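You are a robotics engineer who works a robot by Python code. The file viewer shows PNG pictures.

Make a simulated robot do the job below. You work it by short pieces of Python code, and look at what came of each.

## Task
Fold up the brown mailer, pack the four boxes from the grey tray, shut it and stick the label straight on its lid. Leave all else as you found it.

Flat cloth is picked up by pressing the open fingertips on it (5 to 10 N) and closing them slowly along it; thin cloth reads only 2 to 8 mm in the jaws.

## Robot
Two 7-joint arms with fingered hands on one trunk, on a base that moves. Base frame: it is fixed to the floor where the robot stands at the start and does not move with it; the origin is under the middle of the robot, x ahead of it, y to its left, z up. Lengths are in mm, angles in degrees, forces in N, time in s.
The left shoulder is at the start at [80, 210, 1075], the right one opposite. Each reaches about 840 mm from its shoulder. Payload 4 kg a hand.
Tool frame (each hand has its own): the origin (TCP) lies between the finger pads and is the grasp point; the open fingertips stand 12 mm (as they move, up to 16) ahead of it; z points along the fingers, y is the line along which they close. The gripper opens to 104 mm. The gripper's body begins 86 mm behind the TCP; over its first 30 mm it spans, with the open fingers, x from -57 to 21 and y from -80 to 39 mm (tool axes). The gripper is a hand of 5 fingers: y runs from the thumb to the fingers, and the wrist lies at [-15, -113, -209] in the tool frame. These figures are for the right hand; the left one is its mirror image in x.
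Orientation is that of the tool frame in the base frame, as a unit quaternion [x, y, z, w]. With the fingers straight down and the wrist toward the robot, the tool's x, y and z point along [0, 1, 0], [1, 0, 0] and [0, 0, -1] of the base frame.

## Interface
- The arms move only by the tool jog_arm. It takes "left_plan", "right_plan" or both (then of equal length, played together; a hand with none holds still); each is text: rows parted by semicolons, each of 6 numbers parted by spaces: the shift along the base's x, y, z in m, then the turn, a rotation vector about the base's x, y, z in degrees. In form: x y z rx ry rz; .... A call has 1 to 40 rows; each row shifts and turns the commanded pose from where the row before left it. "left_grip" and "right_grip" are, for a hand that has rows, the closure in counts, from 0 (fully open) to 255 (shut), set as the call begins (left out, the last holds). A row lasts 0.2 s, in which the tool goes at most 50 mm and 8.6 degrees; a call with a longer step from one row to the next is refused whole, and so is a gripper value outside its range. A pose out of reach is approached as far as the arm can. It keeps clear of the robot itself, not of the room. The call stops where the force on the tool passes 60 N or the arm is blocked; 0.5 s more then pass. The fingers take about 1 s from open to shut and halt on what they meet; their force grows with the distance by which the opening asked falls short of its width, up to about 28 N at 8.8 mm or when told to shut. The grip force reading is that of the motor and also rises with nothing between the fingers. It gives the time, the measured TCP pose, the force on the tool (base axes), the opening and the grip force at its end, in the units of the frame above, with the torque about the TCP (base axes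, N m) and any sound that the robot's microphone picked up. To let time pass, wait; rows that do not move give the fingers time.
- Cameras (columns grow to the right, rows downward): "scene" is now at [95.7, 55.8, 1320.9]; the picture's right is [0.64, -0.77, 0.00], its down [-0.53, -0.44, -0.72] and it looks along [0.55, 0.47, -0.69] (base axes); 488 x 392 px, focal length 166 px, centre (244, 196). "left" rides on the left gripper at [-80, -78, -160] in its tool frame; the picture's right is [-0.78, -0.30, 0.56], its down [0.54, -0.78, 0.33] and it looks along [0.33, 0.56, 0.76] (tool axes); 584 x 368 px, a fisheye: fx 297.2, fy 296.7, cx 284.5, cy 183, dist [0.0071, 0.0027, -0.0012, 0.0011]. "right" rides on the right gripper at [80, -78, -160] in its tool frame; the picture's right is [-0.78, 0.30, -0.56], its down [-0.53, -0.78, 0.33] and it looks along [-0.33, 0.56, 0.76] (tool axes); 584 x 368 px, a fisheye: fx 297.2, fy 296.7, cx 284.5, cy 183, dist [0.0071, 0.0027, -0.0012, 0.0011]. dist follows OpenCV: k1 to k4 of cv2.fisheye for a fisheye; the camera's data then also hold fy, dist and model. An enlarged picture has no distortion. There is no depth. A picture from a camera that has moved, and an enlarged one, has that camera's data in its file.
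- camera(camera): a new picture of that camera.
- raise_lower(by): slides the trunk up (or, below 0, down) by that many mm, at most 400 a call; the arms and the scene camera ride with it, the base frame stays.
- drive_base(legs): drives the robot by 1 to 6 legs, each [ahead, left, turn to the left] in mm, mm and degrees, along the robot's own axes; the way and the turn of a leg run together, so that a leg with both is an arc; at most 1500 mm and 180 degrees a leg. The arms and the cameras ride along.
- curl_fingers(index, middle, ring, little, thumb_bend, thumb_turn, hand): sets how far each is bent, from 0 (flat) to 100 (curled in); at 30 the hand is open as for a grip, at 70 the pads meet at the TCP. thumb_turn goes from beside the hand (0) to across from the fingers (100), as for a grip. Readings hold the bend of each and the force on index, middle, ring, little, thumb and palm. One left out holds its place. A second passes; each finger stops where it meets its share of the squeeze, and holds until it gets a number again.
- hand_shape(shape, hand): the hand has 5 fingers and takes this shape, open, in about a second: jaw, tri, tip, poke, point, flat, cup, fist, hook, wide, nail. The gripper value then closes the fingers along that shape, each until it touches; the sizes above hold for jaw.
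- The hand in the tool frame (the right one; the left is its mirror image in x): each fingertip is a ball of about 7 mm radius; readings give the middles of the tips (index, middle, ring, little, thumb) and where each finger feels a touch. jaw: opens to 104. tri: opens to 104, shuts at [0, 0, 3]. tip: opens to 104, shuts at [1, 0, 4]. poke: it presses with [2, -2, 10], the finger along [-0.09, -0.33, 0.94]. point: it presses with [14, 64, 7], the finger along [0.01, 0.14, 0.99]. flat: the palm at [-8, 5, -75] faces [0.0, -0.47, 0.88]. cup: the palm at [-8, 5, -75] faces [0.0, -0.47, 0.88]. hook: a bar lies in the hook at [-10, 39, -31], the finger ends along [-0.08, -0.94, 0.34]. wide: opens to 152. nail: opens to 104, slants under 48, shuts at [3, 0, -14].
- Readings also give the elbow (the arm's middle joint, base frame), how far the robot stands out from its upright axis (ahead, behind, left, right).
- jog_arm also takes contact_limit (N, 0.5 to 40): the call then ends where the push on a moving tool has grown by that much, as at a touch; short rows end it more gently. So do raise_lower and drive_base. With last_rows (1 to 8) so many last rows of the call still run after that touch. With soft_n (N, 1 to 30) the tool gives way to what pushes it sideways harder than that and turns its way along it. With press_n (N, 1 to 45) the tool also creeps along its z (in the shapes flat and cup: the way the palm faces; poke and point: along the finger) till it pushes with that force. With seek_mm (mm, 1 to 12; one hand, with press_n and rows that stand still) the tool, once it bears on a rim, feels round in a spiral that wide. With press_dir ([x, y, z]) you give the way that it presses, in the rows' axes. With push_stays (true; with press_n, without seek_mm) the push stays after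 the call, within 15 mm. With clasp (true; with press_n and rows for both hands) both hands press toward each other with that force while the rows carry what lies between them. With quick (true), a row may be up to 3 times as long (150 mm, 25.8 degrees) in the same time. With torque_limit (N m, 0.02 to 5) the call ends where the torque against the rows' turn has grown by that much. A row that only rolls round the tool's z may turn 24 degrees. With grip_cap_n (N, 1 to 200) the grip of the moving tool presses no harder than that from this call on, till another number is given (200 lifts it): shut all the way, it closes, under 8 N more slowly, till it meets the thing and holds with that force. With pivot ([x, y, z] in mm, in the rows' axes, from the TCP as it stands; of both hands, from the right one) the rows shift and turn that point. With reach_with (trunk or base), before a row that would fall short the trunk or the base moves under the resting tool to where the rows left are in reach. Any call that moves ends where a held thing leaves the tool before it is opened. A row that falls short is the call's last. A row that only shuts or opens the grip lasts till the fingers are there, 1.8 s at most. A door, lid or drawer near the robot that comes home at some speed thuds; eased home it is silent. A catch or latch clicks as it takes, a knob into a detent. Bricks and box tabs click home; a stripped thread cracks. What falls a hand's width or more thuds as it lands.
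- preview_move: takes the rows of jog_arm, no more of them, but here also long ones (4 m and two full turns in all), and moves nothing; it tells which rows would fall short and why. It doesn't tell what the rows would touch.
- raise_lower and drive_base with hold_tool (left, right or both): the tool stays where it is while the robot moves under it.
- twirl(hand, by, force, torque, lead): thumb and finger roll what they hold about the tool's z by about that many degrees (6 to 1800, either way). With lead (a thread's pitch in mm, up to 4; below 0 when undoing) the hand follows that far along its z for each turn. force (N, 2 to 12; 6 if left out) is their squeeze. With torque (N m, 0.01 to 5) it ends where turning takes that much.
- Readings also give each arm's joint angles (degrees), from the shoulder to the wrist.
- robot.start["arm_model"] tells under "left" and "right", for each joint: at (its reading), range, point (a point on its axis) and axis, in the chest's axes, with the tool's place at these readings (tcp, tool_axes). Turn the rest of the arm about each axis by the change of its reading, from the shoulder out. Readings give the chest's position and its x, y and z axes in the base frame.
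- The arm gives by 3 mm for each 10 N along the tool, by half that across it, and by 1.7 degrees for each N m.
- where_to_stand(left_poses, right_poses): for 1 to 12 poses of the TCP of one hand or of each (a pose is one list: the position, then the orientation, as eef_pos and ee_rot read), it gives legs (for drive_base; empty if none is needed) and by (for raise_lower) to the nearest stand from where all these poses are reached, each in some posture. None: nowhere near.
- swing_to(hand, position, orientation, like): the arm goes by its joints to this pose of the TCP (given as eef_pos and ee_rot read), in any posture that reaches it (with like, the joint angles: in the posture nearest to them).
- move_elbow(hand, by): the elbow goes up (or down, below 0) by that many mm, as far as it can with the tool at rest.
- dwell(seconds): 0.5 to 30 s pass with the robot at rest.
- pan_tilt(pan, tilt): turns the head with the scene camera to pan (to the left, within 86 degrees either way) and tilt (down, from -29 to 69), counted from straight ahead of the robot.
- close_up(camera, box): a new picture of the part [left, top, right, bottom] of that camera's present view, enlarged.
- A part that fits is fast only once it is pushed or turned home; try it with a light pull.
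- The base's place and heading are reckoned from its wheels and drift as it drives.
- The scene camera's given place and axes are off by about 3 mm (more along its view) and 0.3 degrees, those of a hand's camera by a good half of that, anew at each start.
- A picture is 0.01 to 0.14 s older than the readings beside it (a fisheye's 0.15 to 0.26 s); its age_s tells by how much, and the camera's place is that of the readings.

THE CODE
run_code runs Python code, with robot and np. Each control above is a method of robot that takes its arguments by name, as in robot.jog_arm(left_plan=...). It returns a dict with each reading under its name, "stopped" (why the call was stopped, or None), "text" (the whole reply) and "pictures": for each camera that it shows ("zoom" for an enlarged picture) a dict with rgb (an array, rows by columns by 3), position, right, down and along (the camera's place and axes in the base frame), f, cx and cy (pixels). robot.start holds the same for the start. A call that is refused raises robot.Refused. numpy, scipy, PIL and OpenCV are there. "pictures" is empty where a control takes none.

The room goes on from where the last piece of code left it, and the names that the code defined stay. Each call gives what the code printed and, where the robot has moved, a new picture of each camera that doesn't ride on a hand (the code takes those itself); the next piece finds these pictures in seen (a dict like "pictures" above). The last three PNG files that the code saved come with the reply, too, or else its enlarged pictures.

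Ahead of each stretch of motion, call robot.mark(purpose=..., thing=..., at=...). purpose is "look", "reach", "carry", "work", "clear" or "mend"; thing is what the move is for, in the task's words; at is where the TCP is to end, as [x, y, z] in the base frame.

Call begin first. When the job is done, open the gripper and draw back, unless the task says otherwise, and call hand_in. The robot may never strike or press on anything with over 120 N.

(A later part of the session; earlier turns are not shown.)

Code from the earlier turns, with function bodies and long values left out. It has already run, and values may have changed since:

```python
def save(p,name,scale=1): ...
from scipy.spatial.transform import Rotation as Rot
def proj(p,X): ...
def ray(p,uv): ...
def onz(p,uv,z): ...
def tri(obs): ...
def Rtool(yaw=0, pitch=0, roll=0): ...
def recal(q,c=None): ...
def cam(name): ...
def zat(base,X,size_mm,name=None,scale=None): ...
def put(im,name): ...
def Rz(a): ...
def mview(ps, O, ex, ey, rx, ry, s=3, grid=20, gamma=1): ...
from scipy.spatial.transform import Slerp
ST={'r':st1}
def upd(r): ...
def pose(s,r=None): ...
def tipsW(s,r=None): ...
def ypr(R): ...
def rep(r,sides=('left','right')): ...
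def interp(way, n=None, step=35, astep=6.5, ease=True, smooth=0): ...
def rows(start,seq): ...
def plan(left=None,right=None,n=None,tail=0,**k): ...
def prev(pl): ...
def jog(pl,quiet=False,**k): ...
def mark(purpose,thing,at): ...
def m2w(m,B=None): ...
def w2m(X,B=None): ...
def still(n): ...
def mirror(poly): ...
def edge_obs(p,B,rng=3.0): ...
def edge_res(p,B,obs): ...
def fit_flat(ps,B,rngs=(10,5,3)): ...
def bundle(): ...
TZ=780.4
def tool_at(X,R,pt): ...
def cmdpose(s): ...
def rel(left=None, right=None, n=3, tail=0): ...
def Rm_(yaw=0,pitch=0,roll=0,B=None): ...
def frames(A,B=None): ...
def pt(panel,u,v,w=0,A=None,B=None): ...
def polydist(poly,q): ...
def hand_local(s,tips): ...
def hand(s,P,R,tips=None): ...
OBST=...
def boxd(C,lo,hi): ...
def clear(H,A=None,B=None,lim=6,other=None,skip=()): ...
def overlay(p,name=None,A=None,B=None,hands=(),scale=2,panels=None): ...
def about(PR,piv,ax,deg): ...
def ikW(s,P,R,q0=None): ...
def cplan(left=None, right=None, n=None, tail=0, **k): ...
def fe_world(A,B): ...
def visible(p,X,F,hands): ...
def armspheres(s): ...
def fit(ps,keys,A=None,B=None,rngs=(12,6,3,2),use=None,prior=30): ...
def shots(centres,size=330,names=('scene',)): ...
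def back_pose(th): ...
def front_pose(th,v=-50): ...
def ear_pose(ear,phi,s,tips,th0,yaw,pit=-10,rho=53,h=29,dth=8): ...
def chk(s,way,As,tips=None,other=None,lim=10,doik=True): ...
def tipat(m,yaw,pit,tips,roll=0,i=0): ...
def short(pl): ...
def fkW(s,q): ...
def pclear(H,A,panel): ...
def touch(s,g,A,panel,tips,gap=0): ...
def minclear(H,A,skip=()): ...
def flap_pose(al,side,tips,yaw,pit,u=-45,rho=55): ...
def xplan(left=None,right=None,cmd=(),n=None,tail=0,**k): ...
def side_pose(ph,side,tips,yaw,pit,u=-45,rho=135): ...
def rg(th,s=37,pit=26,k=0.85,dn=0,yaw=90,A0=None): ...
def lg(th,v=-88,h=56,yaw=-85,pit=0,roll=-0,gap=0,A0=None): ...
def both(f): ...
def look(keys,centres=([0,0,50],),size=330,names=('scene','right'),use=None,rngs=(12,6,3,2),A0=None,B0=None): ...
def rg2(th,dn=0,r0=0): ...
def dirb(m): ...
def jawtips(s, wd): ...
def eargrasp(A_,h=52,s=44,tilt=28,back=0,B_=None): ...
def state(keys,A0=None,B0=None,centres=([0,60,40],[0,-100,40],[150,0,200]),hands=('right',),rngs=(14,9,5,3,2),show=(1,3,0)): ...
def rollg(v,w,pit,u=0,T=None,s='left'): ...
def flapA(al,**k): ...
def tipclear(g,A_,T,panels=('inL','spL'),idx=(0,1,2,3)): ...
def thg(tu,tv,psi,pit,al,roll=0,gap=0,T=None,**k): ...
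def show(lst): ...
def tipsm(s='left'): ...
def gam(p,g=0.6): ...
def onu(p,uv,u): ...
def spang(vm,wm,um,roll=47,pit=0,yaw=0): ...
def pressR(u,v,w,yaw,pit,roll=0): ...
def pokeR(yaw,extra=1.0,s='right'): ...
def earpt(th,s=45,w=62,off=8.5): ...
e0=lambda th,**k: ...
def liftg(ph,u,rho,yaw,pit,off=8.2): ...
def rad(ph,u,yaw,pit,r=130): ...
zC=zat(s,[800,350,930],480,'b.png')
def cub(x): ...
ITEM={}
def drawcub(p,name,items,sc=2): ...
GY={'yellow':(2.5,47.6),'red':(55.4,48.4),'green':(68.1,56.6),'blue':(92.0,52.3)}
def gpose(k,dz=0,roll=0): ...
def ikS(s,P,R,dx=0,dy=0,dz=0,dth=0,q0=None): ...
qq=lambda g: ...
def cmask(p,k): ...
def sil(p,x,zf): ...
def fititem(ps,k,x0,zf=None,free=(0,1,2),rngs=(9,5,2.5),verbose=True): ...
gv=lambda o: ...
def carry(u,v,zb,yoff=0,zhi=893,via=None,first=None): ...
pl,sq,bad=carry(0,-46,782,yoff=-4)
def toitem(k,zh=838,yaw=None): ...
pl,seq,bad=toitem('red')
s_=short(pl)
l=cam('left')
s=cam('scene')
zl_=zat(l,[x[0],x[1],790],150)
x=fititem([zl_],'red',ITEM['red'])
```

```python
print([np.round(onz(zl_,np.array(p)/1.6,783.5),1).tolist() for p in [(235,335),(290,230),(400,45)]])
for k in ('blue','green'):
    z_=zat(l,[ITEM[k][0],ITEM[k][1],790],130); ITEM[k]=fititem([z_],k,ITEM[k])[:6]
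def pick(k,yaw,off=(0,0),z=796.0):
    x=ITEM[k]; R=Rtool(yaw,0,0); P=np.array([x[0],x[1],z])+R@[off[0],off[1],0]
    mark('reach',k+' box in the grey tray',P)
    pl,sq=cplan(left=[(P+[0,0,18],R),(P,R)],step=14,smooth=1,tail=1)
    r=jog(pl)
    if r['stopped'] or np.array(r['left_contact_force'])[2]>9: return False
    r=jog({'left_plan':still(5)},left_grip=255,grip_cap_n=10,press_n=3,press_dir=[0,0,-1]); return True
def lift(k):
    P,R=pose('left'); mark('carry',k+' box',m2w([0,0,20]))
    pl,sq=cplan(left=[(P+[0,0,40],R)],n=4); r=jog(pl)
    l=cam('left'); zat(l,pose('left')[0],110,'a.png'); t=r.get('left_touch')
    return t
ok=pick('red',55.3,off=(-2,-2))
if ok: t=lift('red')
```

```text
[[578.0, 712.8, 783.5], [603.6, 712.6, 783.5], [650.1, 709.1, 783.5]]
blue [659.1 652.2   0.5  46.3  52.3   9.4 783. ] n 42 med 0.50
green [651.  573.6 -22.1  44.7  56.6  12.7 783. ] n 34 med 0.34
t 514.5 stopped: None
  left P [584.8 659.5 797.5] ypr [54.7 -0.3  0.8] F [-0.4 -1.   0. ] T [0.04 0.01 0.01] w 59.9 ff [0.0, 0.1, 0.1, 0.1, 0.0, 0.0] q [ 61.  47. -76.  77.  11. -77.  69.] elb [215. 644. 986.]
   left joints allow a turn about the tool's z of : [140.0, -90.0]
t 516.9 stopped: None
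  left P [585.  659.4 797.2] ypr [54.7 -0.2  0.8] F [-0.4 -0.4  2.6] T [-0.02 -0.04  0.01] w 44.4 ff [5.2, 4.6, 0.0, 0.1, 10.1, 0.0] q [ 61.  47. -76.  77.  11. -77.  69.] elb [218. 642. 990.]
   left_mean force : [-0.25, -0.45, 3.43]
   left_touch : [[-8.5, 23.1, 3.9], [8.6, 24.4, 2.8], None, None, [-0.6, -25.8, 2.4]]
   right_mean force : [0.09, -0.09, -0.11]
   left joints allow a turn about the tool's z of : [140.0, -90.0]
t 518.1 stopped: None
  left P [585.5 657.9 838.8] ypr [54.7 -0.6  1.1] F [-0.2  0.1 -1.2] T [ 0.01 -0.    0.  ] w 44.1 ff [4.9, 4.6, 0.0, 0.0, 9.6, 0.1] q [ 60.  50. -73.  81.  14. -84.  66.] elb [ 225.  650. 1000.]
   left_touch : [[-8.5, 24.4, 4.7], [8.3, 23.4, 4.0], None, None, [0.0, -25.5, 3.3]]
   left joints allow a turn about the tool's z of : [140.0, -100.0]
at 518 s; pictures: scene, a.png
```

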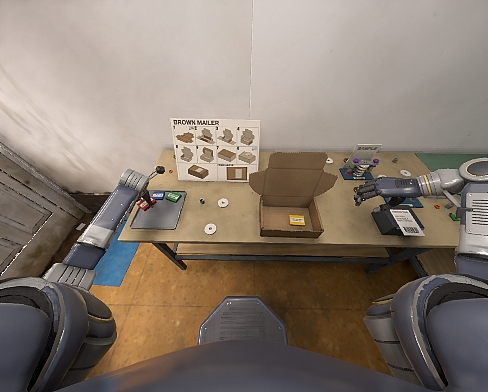

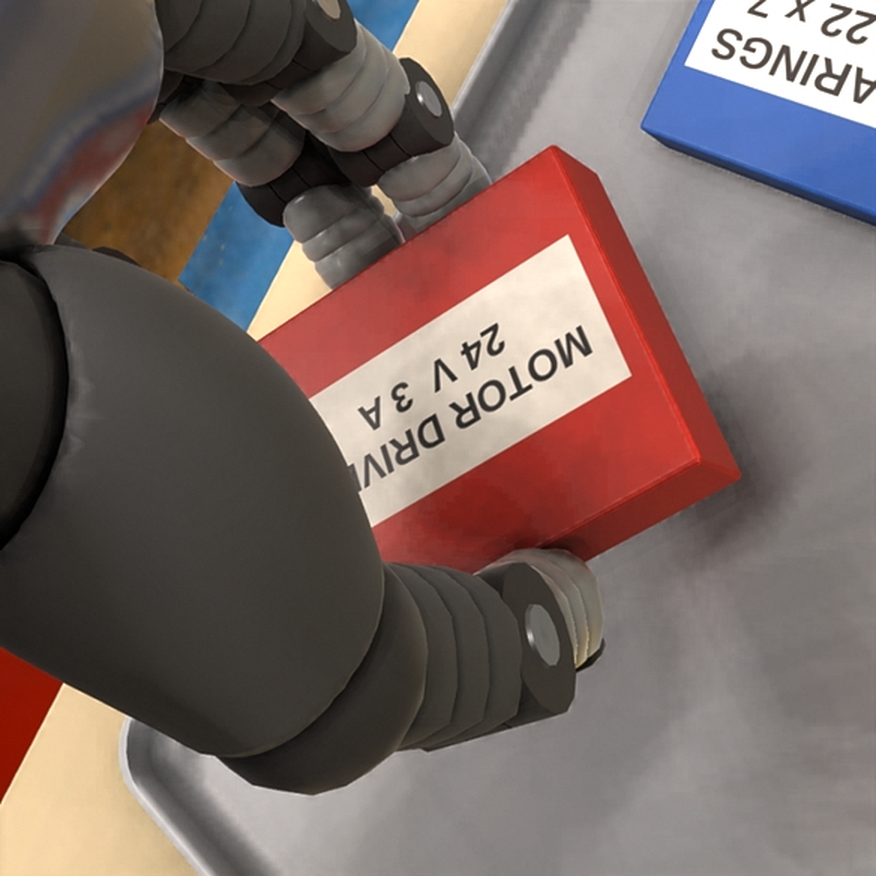

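```python
pl,sq,bad=carry(0,34,782,yoff=-1); bad=[b for b in bad if not('table' in b[2] and len(b[2])<25)]; print(bad); s_=short(pl); print(s_)
if 'every row' in s_ and not bad:
    mark('carry','red box',sq['left'][-1][0])
    r=jog(pl)
    l=cam('left'); z=zat(l,pose('left')[0],200,'b.png')
    if r['stopped'] is None and r['left_grip_width']>38:
        pl,seq,bad=toitem('green'); print(bad,len(seq)); s_=short(pl); print(s_)
        if 'every row' in s_ and all(min(int(t.split()[-1]) for t in b[2].split(';') if t.strip() and 'table' not in t)>=5 for b in bad):
            mark('reach','green box in the grey tray',seq[-1][0])
            r=jog(pl,left_grip=gv(66))
            l=cam('left'); s=cam('scene'); x=ITEM['green']; zl_=zat(l,[x[0],x[1]+20,790],170)
            for k in ('green','blue'): ITEM[k]=fititem([zl_],k,ITEM[k])[:6]
            drawcub(zl_,'a.png',[ITEM['green'],ITEM['blue']],1.6); z=zat(s,m2w([0,0,30]),300,'c.png')
```

```text
[]
every row is in reach
t 523.5 stopped: None
  left P [527.3  78.7 796. ] ypr [-2.1 -0.5 -0.2] F [-0.8 -0.2  3.3] T [ 0.02  0.04 -0.02] w 43.2 ff [4.9, 4.6, 0.0, 0.0, 9.9, 0.1] q [-17.  53. -74.  64.  14. -78.  80.] elb [ 359.  397. 1010.]
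   left_touch : [[-9.2, 23.5, 3.6], [8.4, 24.5, 3.8], None, None, [1.4, -25.1, 3.1]]
   left joints allow a turn about the tool's z of : [130.0, -60.0]
[] 22
every row is in reach
t 529.1 stopped: None
  left P [650.7 574.  839.2] ypr [68.8 -0.3  0. ] F [-0.4  0.1  0.3] T [-0.03  0.06 -0.01] w 67.6 ff [0.0, 0.0, 0.1, 0.0, 0.1, 0.0] q [ 33.  55. -64.  64.  10. -92.  87.] elb [ 316.  592. 1014.]
   left joints allow a turn about the tool's z of : [150.0, -60.0]
green [652.9 575.3 -22.2  44.7  56.6  12.7 783. ] n 38 med 0.13
blue [660.4 651.    1.5  46.3  52.3   9.4 783. ] n 30 med 0.19
at 529 s; pictures: scene, b.png, a.png, c.png
```

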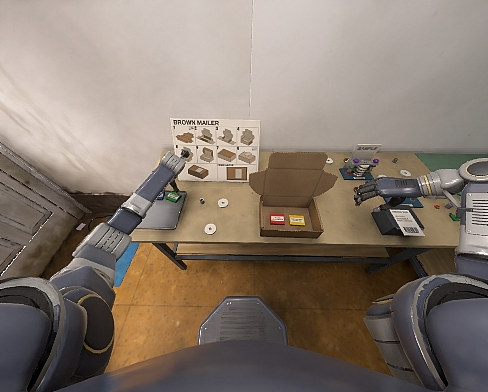

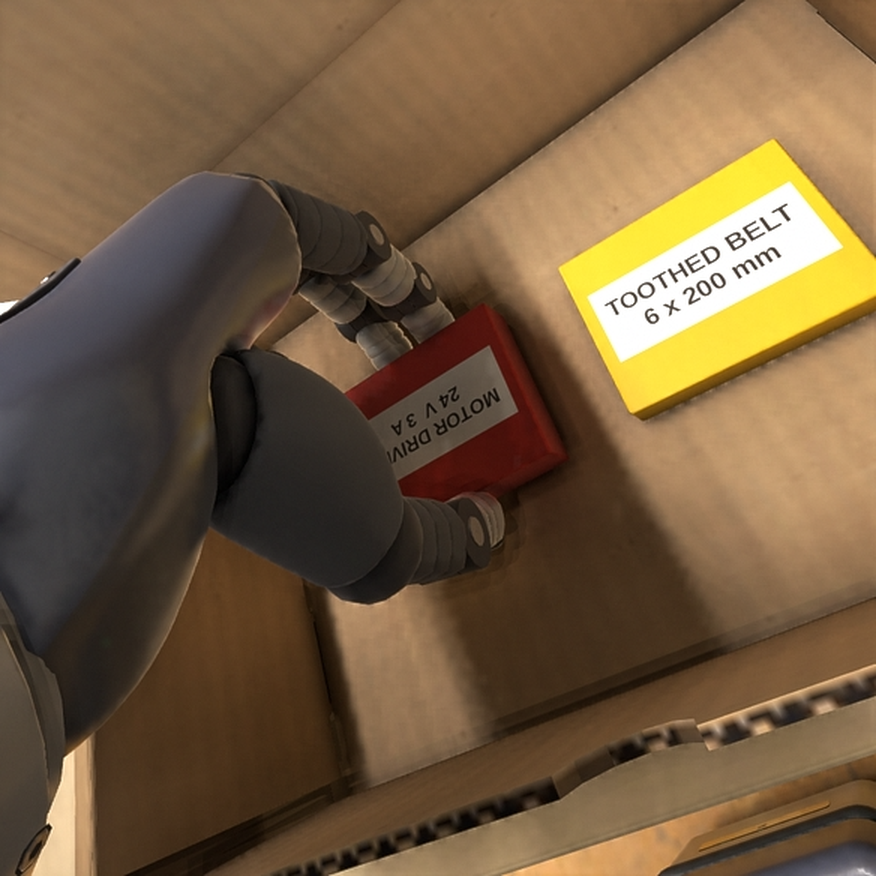

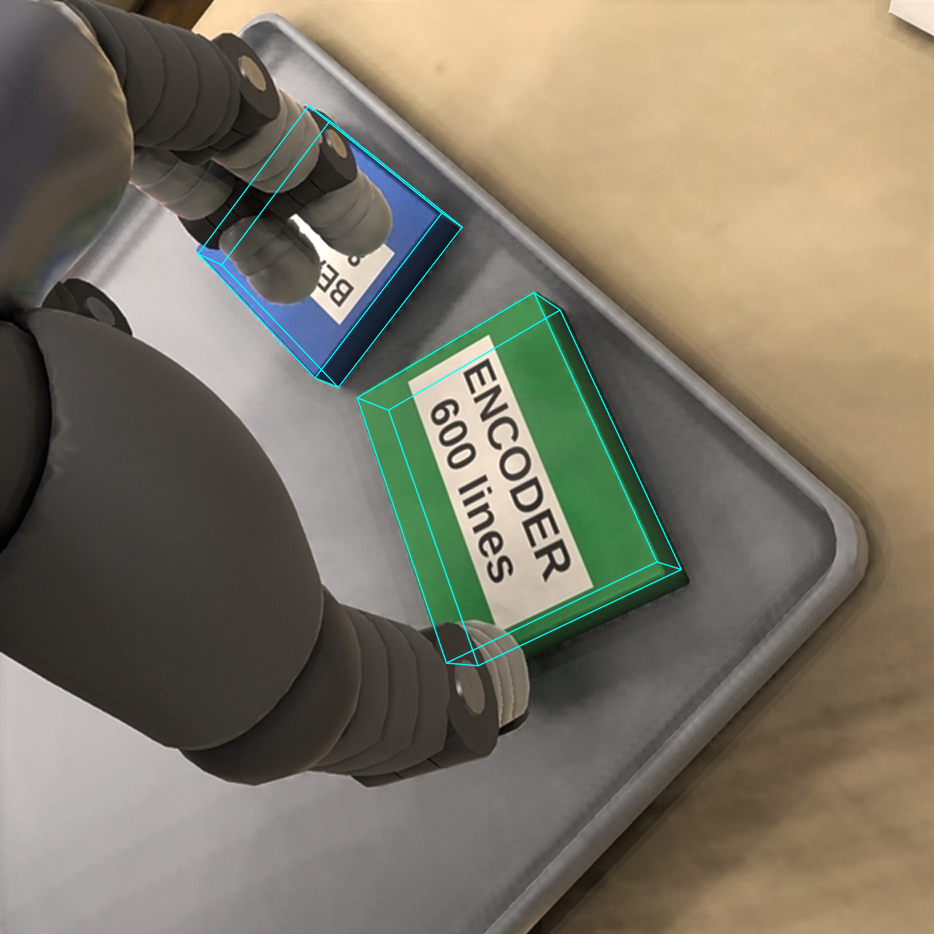

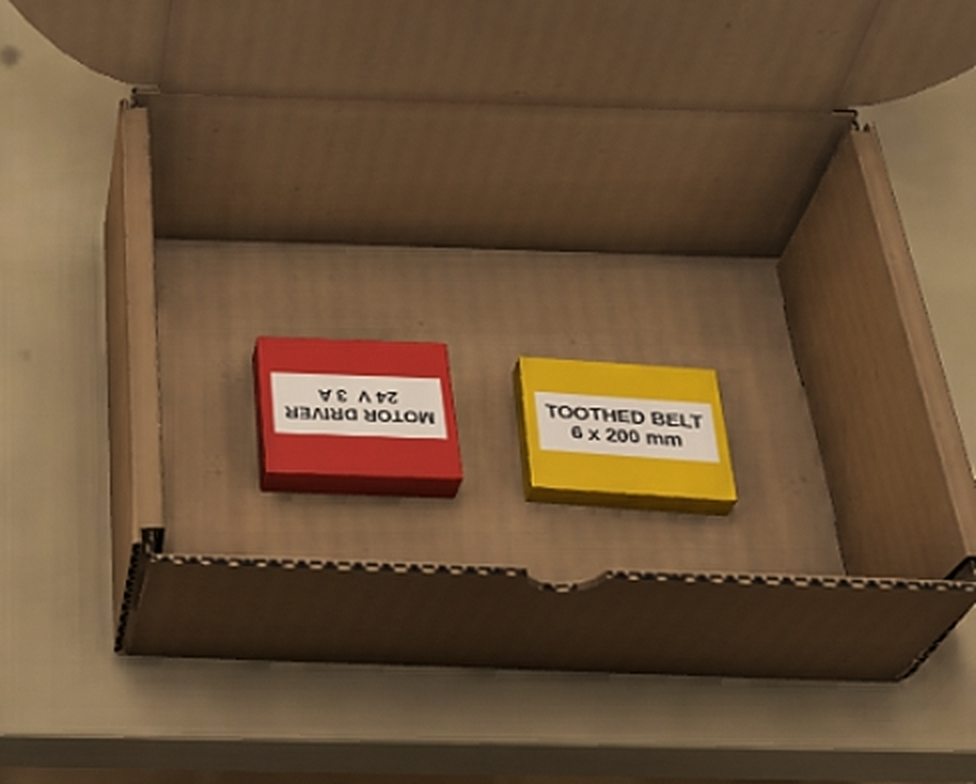

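```python
x=fititem([zl_],'green',ITEM['green'],free=(0,1,2,3,4),rngs=(6,3,2)); ITEM['green']=x[:6]
rim=[onz(zl_,np.array(p)/1.6,783.5) for p in [(430,190),(620,365),(800,545)]]; print(np.round(rim,1))
rimtop=[onz(zl_,np.array(p)/1.6,795) for p in [(420,155),(620,330),(810,500)]]; print(np.round(rimtop,1))
Tt=np.array(ST['r']['left_fingertips']); print(Tt)
def room(k,yaw,off,other):
    x=ITEM[k]; R=Rtool(yaw,0,0); P=np.array([x[0],x[1],796])+R@[off[0],off[1],0]
    C=np.array([P+R@Tt[i] for i in (0,1,4)])
    return [np.round(C[:,:2],1).tolist()]+[(o,np.round(polydist(cub(ITEM[o])[0][:,:2],C[:,:2])-7.5,1).tolist()) for o in [k]+other]
for off in ((0,0),(0,-2),(-2,-2),(2,-2)): print(off,room('green',67.8,off,['blue']))
```

```text
green [652.5 574.2 -22.2  44.9  59.1  12.7 783. ] n 37 med 0.05
[[685.9 638.6 783.5]
 [683.7 574.8 783.5]
 [680.4 528.2 783.5]]
[[691.  638.2 795. ]
 [689.4 574.  795. ]
 [687.9 528.8 795. ]]
[[ -8.8  39.9   4.2]
 [  7.6  39.8   4.2]
 [ 25.4  -6.9 -56.4]
 [ 36.1  -8.  -62.1]
 [  0.3 -41.5   3.4]]
(0, 0) [[[675.7, 607.8], [660.5, 614.0], [636.5, 535.9]], ('green', [2.8, 2.7, 4.4]), ('blue', [9.8, 3.3, 80.8])]
(0, -2) [[[674.9, 606.0], [659.7, 612.1], [635.7, 534.1]], ('green', [0.8, 0.7, 6.4]), ('blue', [11.7, 5.2, 82.7])]
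(-2, -2) [[[676.8, 605.2], [661.6, 611.3], [637.6, 533.3]], ('green', [0.8, 0.7, 6.4]), ('blue', [12.5, 6.0, 83.4])]
(2, -2) [[[673.1, 606.8], [657.9, 612.9], [633.9, 534.8]], ('green', [0.8, 0.7, 6.4]), ('blue', [10.9, 4.4, 82.0])]
at 529 s; pictures: none, as the robot has not moved
```

```python
ok=pick('green',67.8,off=(1.5,0),z=796.5)
if ok: t=lift('green')
else: l=cam('left'); zat(l,pose('left')[0],130,'a.png')
```

```text
t 530.5 stopped: None
  left P [652.1 574.3 795.7] ypr [67.6  0.1 -0.2] F [-0.5 -0.5  0.6] T [ 0.04  0.01 -0.04] w 67.3 ff [0.1, 0.6, 0.0, 0.1, 0.0, 0.1] q [ 32.  51. -65.  60.   8. -86.  88.] elb [ 312.  583. 1001.]
   left_touch : [None, [11.5, 48.4, 4.7], None, None, None]
   left joints allow a turn about the tool's z of : [140.0, -50.0]
t 532.7 stopped: None
  left P [652.4 574.5 795.3] ypr [67.6  0.2 -0.2] F [-0.2  0.4  3.4] T [0.04 0.01 0.01] w 53.9 ff [5.2, 7.0, 0.0, 0.1, 10.4, 0.1] q [ 32.  51. -65.  59.   8. -86.  88.] elb [ 312.  583. 1001.]
   left_mean force : [0.23, 0.74, 3.12]
   left_touch : [[-9.3, 27.9, 4.2], [9.7, 29.5, 7.2], None, None, [0.9, -32.0, 4.5]]
   right_mean force : [0.1, 0.17, 0.15]
   left joints allow a turn about the tool's z of : [140.0, -50.0]
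t 533.9 stopped: None
  left P [652.9 573.9 836.8] ypr [67.8  0.5  0.1] F [-1.2  0.6 -0.6] T [-0.02  0.04 -0.01] w 53.8 ff [5.0, 4.8, 0.0, 0.0, 9.7, 0.0] q [ 33.  54. -63.  64.   8. -92.  86.] elb [ 317.  591. 1012.]
   left_touch : [[-8.6, 26.9, 3.9], [9.1, 28.6, 3.6], None, None, [-0.5, -31.9, 2.8]]
   left joints allow a turn about the tool's z of : [150.0, -60.0]
at 534 s; pictures: scene, a.png
```

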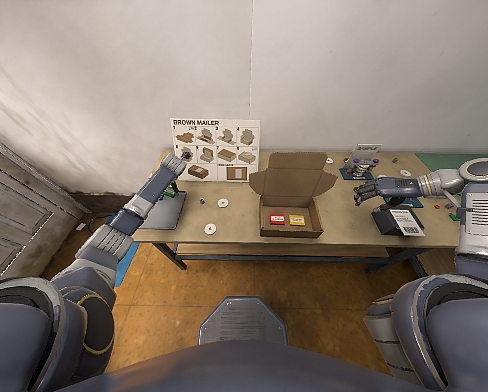

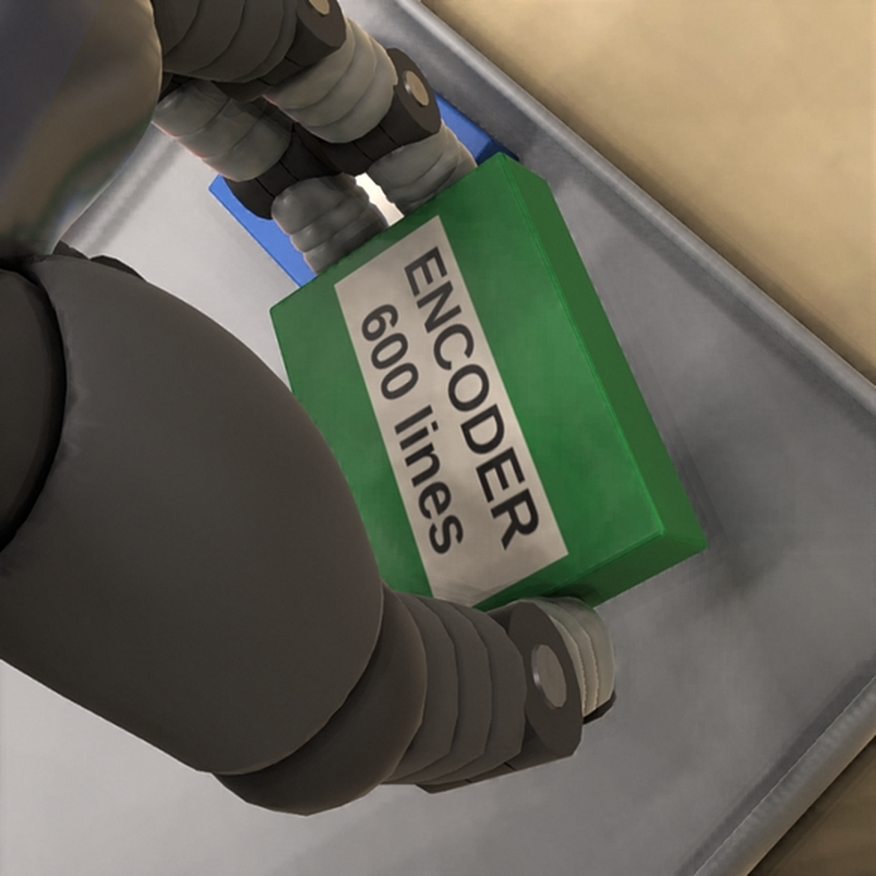

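```python
s=cam('scene'); zz=zat(s,m2w([0,0,10]),220)
xY=ITEM['yellow'].copy(); xY[:2]=m2w([-2,-47,0])[:2]; xY[2]=-3; xY=fititem([zz],'yellow',xY,zf=782)
xR=ITEM['red'].copy(); xR[:2]=m2w([0,36,0])[:2]; xR[2]=-92; xR=fititem([zz],'red',xR,zf=782)
mY=w2m([xY[0]+1,xY[1]+1.5,782]); mR=w2m([xR[0]+1,xR[1]+1.5,782]); print(mY,mR)
GY['blue']=(91.5,52.3)
pl,sq,bad=carry(mY[0],mY[1]+1.5,792.3,yoff=-2,zhi=895); bad=[b for b in bad if not('table' in b[2] and len(b[2])<25)]; print(bad); s_=short(pl); print(s_)
okc=lambda bad: all(min([int(t.split()[-1]) for t in b[2].split(';') if t.strip() and 'table' not in t] or [99])>=5 for b in bad)
if 'every row' in s_ and okc(bad):
    mark('carry','green box',sq['left'][-1][0])
    r=jog(pl)
    l=cam('left'); z=zat(l,pose('left')[0],200,'b.png')
    if r['stopped'] is None and r['left_grip_width']>48:
        pl,seq,bad=toitem('blue'); print(bad,len(seq)); s_=short(pl); print(s_)
        if 'every row' in s_ and okc(bad):
            mark('reach','blue box in the grey tray',seq[-1][0])
            r=jog(pl,left_grip=gv(68))
            l=cam('left'); s=cam('scene'); x=ITEM['blue']; zl_=zat(l,[x[0],x[1],790],150)
            ITEM['blue']=fititem([zl_],'blue',ITEM['blue'],free=(0,1,2,3,4))[:6]
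            drawcub(zl_,'a.png',[ITEM['blue']],1.6); z=zat(s,m2w([0,0,30]),300,'c.png')
```

```text
yellow [523.   -3.   -4.9  47.6  63.2  10.1 782. ] n 46 med 0.19
red [528.5  82.2 -91.5  60.5  48.4  12.7 782. ] n 46 med 0.51
[  1.919 -45.405   0.   ] [ 3.962 39.936  0.   ]
[]
every row is in reach
t 539.1 stopped: None
  left P [526.1  -0.3 804.6] ypr [-2.6  0.1 -0.2] F [-0.1  0.6  1.2] T [ 0.    0.08 -0.03] w 54.1 ff [5.2, 4.6, 0.1, 0.0, 9.8, 0.0] q [-35.  60. -67.  44.  17. -74.  80.] elb [ 351.  314. 1039.]
   left_touch : [[-8.4, 27.0, 4.2], [8.6, 28.8, 4.4], None, None, [-0.3, -32.3, 2.4]]
   left joints allow a turn about the tool's z of : [110.0, -30.0]
[(22, [644.0, 599.0, 862.0], 'card:cam 6;'), (23, [651.0, 622.0, 852.0], 'card:cam -6;'), (24, [656.0, 638.0, 844.0], 'card:cam -15;'), (25, [659.0, 648.0, 839.0], 'card:cam -19;'), (26, [660.0, 651.0, 838.0], 'card:cam -17;')] 27
every row is in reach
at 539 s; pictures: scene, b.png
```

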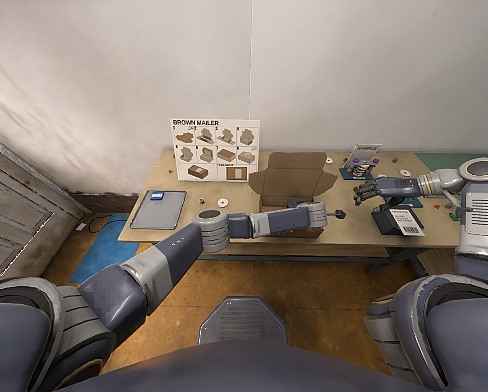

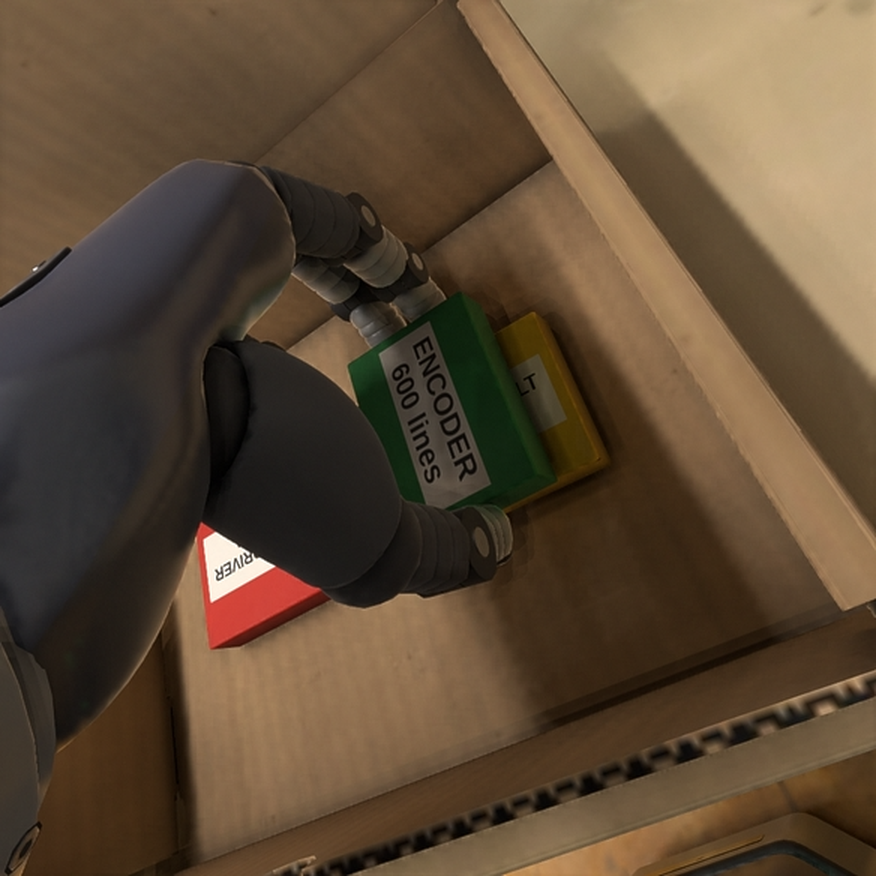

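```python
s=cam('scene'); zK=zat(s,[800,370,930],520,'a.png')
print(zC['position'],zK['position'])
for uv in [(160,657),(21,52),(883,67)]: print(np.round(onz(zC,np.array(uv)/2,TZ),1))
```

```text
[ 108.59    -1.863 1428.816] [ 158.969  229.174 1429.309]
[767.3 574.7 780.4]
[1460.2  953.7  780.4]
[1436.2  253.3  780.4]
at 539 s; pictures: a.png
```

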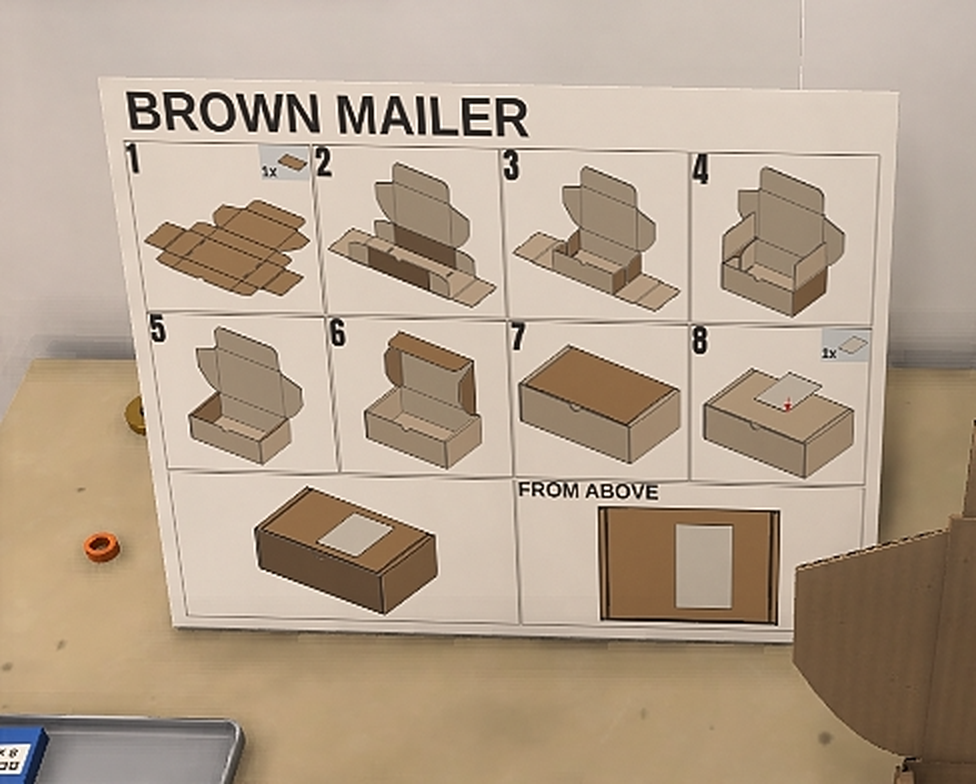

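```python
import inspect
s=cam('scene'); save(s,'a.png',2.4)
zK2=zat(s,[790,520,900],420,'b.png')
l=cam('left'); save(l,'c.png',2)
rep(ST['r'])
print(proj(zK2,np.array([[767,575,780.4],[752,153,780.4]]))*2)
```

```text
t 539.1 stopped: None
  left P [526.1  -0.3 804.6] ypr [-2.6  0.1 -0.2] F [-0.1  0.6  1.2] T [ 0.    0.08 -0.03] w 54.1 ff [5.2, 4.6, 0.1, 0.0, 9.8, 0.0] q [-35.  60. -67.  44.  17. -74.  80.] elb [ 351.  314. 1039.]
  right P [ 477.5 -194.6  966.5] ypr [69.4  9.9 -1.5] F [ 0.7 -0.1 -0.9] T [0.03 0.04 0.  ] w 48.0 ff [0.0, 0.0, 0.1, 0.1, 0.1, 0.0] q [  78.   62.  -54.   69.   98. -104.  -80.] elb [ 170. -231. 1045.]
   left_touch : [[-8.4, 27.0, 4.2], [8.6, 28.8, 4.4], None, None, [-0.3, -32.3, 2.4]]
   left joints allow a turn about the tool's z of : [110.0, -30.0]
[[ 435.457  620.001]
 [1326.015  643.184]]
at 539 s; pictures: a.png, b.png, c.png
```

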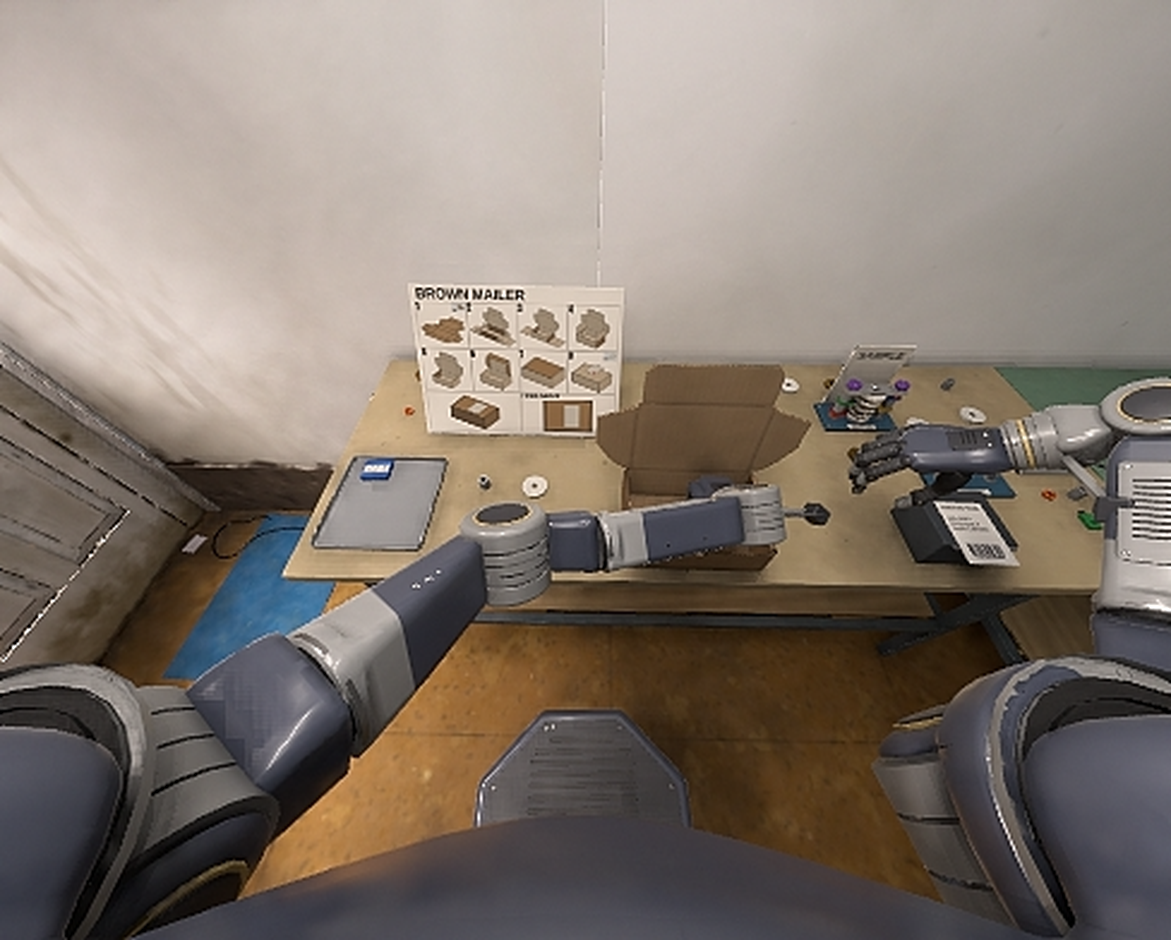

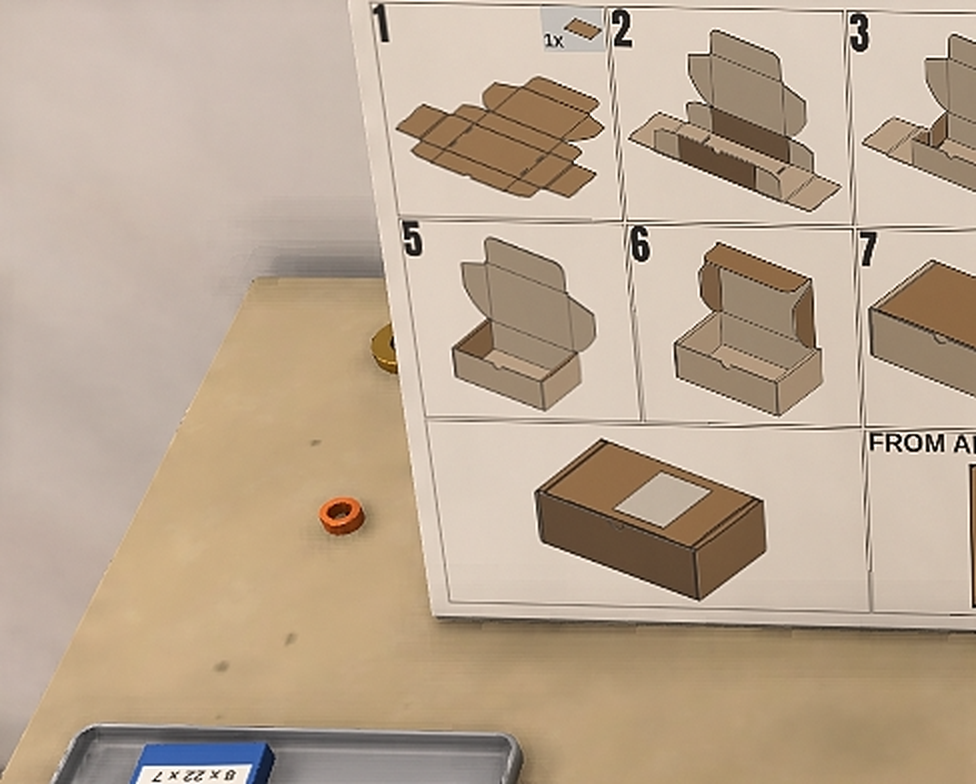

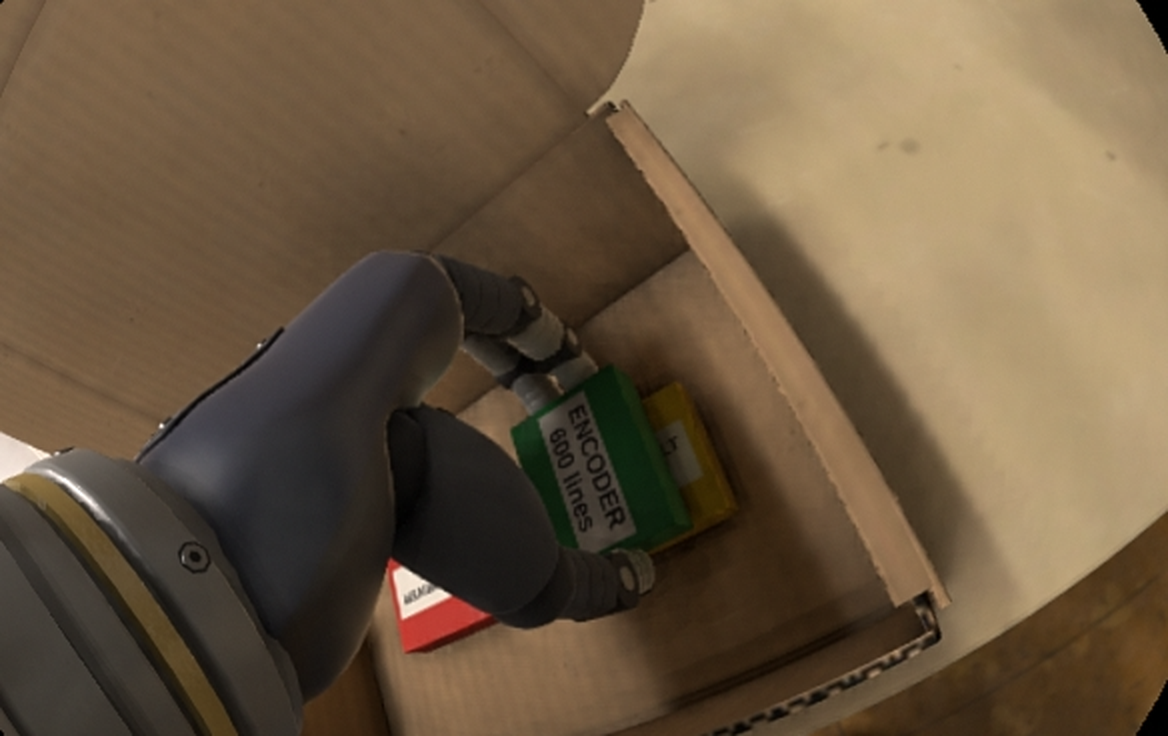

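```python
o=s['position']; d=ray(s,np.array([409,284])/2.4); X=o+d*(577-o[1])/d[1]; print(X)
try: print(tri([(zC,np.array([21,52])/2),(zK,np.array([100,77])/2)]))
except Exception as e: print(e)
pl,seq,bad=toitem('blue'); print(len(seq)); 
for b in bad: print(b)
print(short(pl))
```

```text
[ 934.731  577.    1033.294]
(array([ 919.318,  571.174, 1040.15 ]), array([0.237, 0.237]))
27
(22, [644.0, 599.0, 862.0], 'card:cam 6;')
(23, [651.0, 622.0, 852.0], 'card:cam -6;')
(24, [656.0, 638.0, 844.0], 'card:cam -15;')
(25, [659.0, 648.0, 839.0], 'card:cam -19;')
(26, [660.0, 651.0, 838.0], 'card:cam -17;')
every row is in reach
at 539 s; pictures: scene
```

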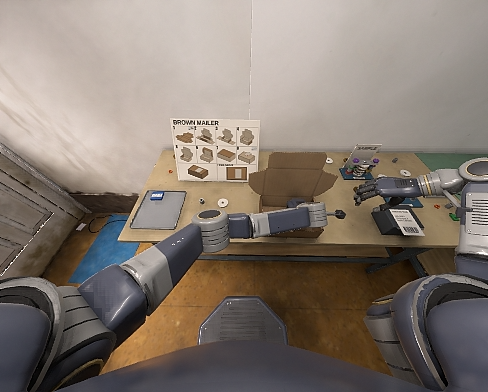

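```python
OBST['card']=([752,153,780.4],[930,580,850])
OBST['card2']=([790,153,850],[930,580,920]); OBST['card3']=([830,153,920],[940,580,1045])
mark('reach','blue box in the grey tray',[660,651,838])
r=jog(pl,left_grip=gv(68))
s=cam('scene'); l=cam('left')
zb_=zat(s,[660,651,790],200); zl=zat(l,[660,651,790],200)
x=fititem([zb_,zl],'blue',ITEM['blue']); print(x)
ITEM['blue']=x[:6]
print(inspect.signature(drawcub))
save(zl,'a.png',1.5); zat(s,m2w([0,0,20]),330,'b.png')
print(room('blue',91.5,(0,0),[]))
```

```text
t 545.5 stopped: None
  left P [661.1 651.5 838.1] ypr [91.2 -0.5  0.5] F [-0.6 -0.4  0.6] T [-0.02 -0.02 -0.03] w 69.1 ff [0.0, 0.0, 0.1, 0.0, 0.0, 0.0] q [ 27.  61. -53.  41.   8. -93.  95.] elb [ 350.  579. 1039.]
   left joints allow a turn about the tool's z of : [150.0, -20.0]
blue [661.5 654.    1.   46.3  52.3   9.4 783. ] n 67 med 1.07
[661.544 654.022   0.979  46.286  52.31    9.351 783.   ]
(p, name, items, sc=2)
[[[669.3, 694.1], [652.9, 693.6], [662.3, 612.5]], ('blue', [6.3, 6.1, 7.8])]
at 546 s; pictures: scene, a.png, b.png
```

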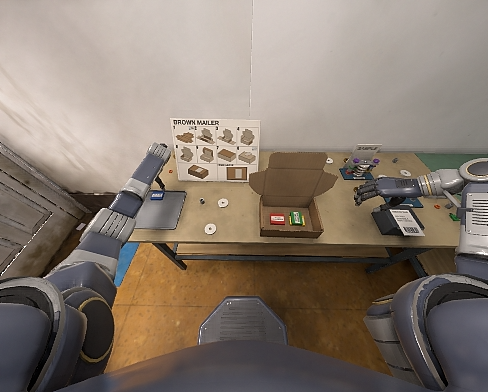

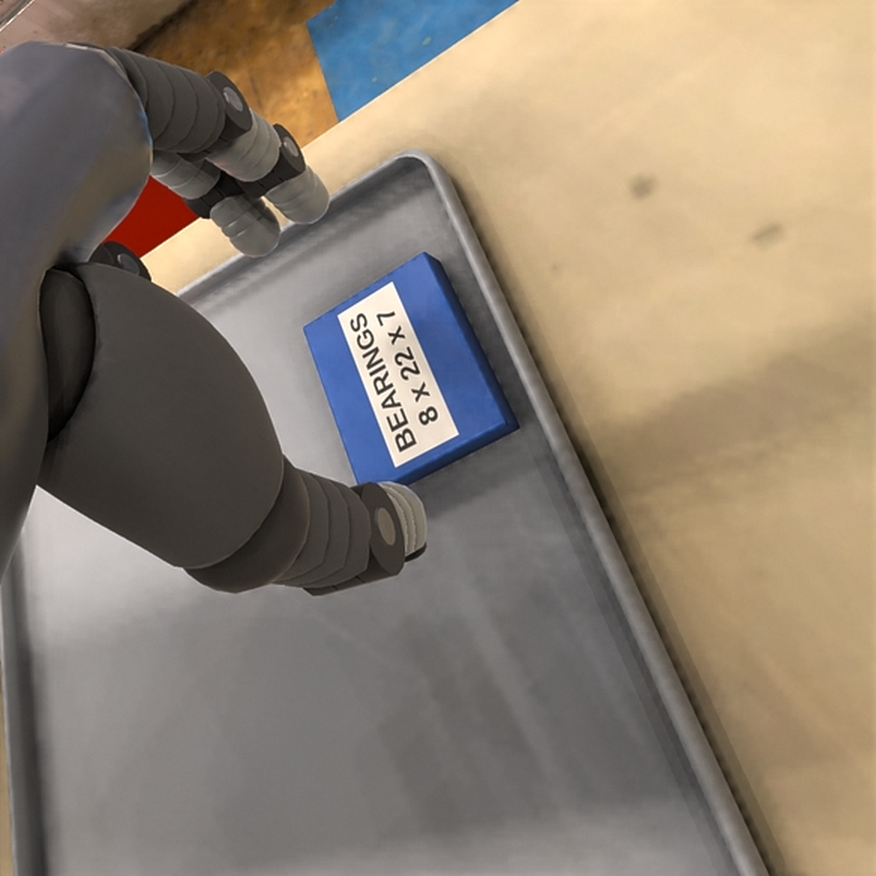

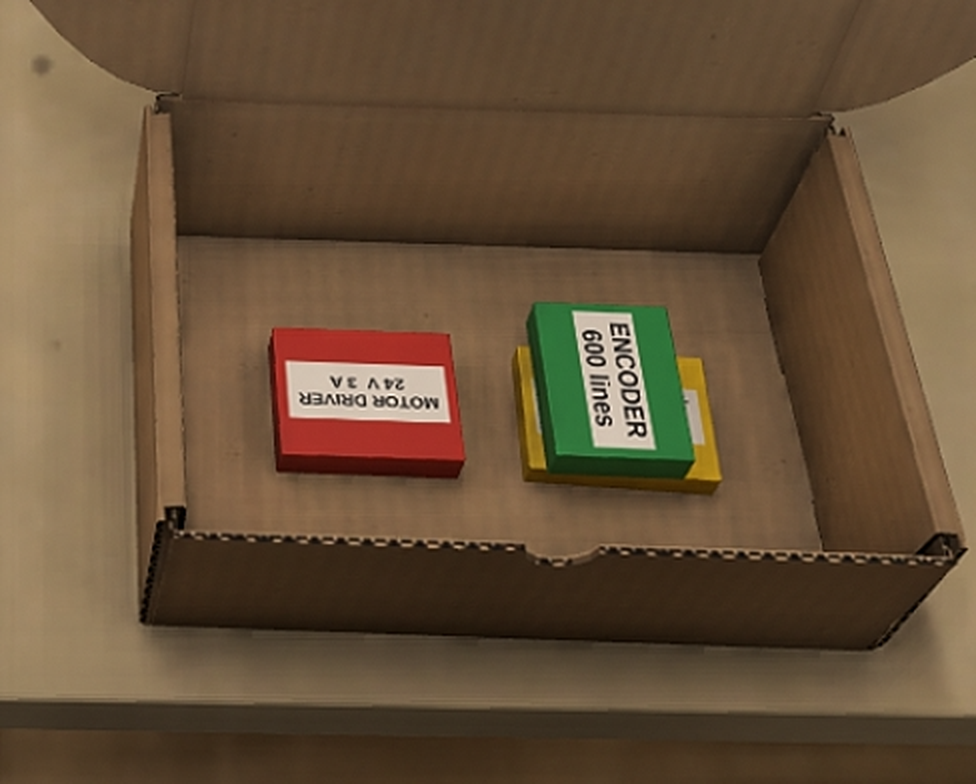

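```python
for nm,uv,z in [('rim',(340,195),793),('rim',(230,268),793),('floor edge',(400,205),783),('floor edge',(260,305),783),('corner',(424,252),792.4),('corner',(304,325),792.4),('corner',(510,418),792.4)]:
    print(nm,np.round(onz(zl,np.array(uv)/1.5,z),1))
drawcub(zl,'a.png',[ITEM['blue']]) if False else None
```

```text
rim [666.9 713.2 793. ]
rim [620.5 713.1 793. ]
floor edge [680.5 704.3 783. ]
floor edge [621.6 700.6 783. ]
corner [684.1 681.1 792.4]
corner [639.9 680.9 792.4]
corner [686.7 628.9 792.4]
at 546 s; pictures: none, as the robot has not moved
```

```python
ok=pick('blue',91.2,off=(0,-1.5),z=796)
print(ok, ST['r']['left_grip_width'])
if ok and 45<ST['r']['left_grip_width']<56: print(lift('blue'))
```

```text
t 546.8 stopped: None
  left P [662.5 653.4 797.4] ypr [91.7 -0.3 -0.2] F [-0.3  0.4  1.1] T [ 0.08 -0.    0.  ] w 69.4 ff [0.0, 1.8, 0.0, 0.0, 0.0, 0.1] q [ 25.  59. -53.  35.   7. -86.  98.] elb [ 346.  566. 1030.]
   left_touch : [None, [11.6, 41.4, 13.0], None, None, None]
   left joints allow a turn about the tool's z of : [140.0, -20.0]
t 549.1 stopped: None
  left P [661.9 653.6 796. ] ypr [91.7 -0.1 -0.1] F [0.2 0.5 3.6] T [0.1  0.01 0.01] w 48.5 ff [6.1, 6.7, 0.0, 0.0, 9.6, 0.1] q [ 25.  59. -53.  34.   7. -86.  98.] elb [ 350.  563. 1032.]
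   left_mean force : [-0.38, 0.51, 3.06]
   left_touch : [[-9.5, 27.2, 6.8], [10.6, 26.6, 6.2], None, None, [-0.1, -28.0, 3.3]]
   right_mean force : [0.03, 0.01, 0.21]
   left joints allow a turn about the tool's z of : [140.0, -20.0]
True 48.5
t 550.3 stopped: None
  left P [663.  651.7 834.5] ypr [92.1 -0.9 -0.1] F [ 0.4  0.  -0.4] T [ 0.    0.   -0.04] w 48.5 ff [5.1, 4.7, 0.0, 0.0, 9.9, 0.0] q [ 27.  61. -52.  40.   7. -92.  96.] elb [ 350.  577. 1042.]
   left_touch : [[-8.6, 26.1, 3.8], [9.2, 25.3, 3.4], None, None, [0.1, -27.9, 2.4]]
   left joints allow a turn about the tool's z of : [150.0, -20.0]
[[-8.6, 26.1, 3.8], [9.2, 25.3, 3.4], None, None, [0.1, -27.9, 2.4]]
at 550 s; pictures: scene, a.png
```

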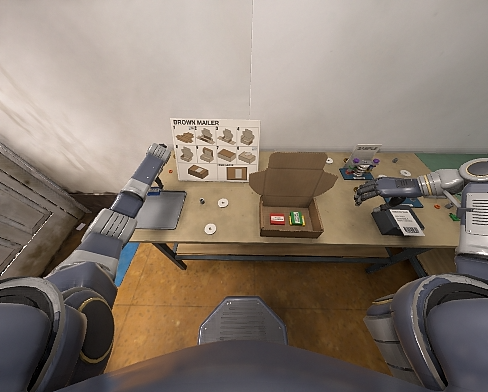

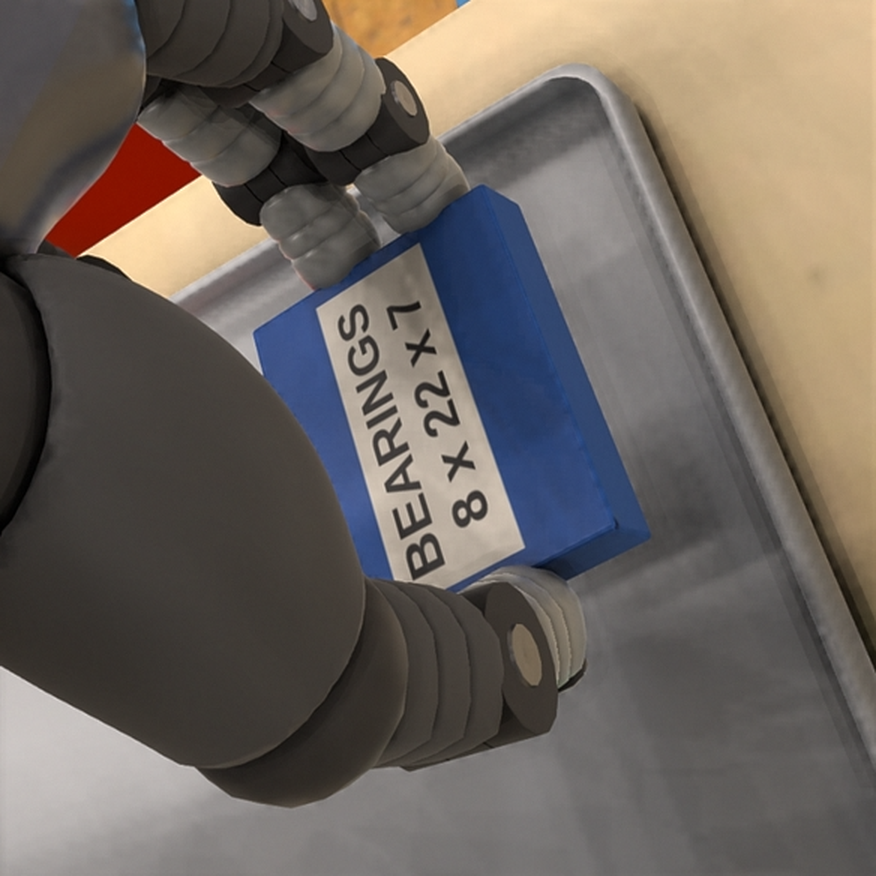

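```python
pl,sq,bad=carry(mR[0],mR[1],794.7,yoff=-1)
for b in bad: print(b)
print(len(sq['left']),short(pl))
```

```text
26 every row is in reach
at 550 s; pictures: scene
```

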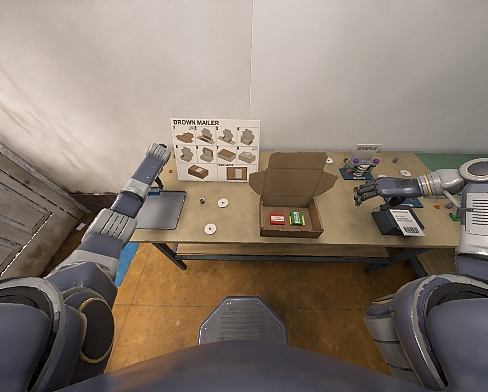

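```python
mark('carry','blue box',sq['left'][-1][0])
r=jog(pl)
l=cam('left'); save(l,'a.png',2)
```

```text
t 555.8 stopped: None
  left P [530.9  81.8 809.4] ypr [-1.8 -0.3 -0.6] F [-0.6  0.4  3.7] T [ 0.02 -0.05 -0.03] w 48.1 ff [5.1, 4.7, 0.1, 0.0, 10.3, 0.1] q [-17.  52. -69.  66.  12. -80.  77.] elb [ 354.  398. 1002.]
   left_touch : [[-8.5, 26.9, 3.9], [8.5, 26.2, 3.8], None, None, [-0.2, -27.6, 3.4]]
   left joints allow a turn about the tool's z of : [130.0, -60.0]
at 556 s; pictures: scene, a.png
```

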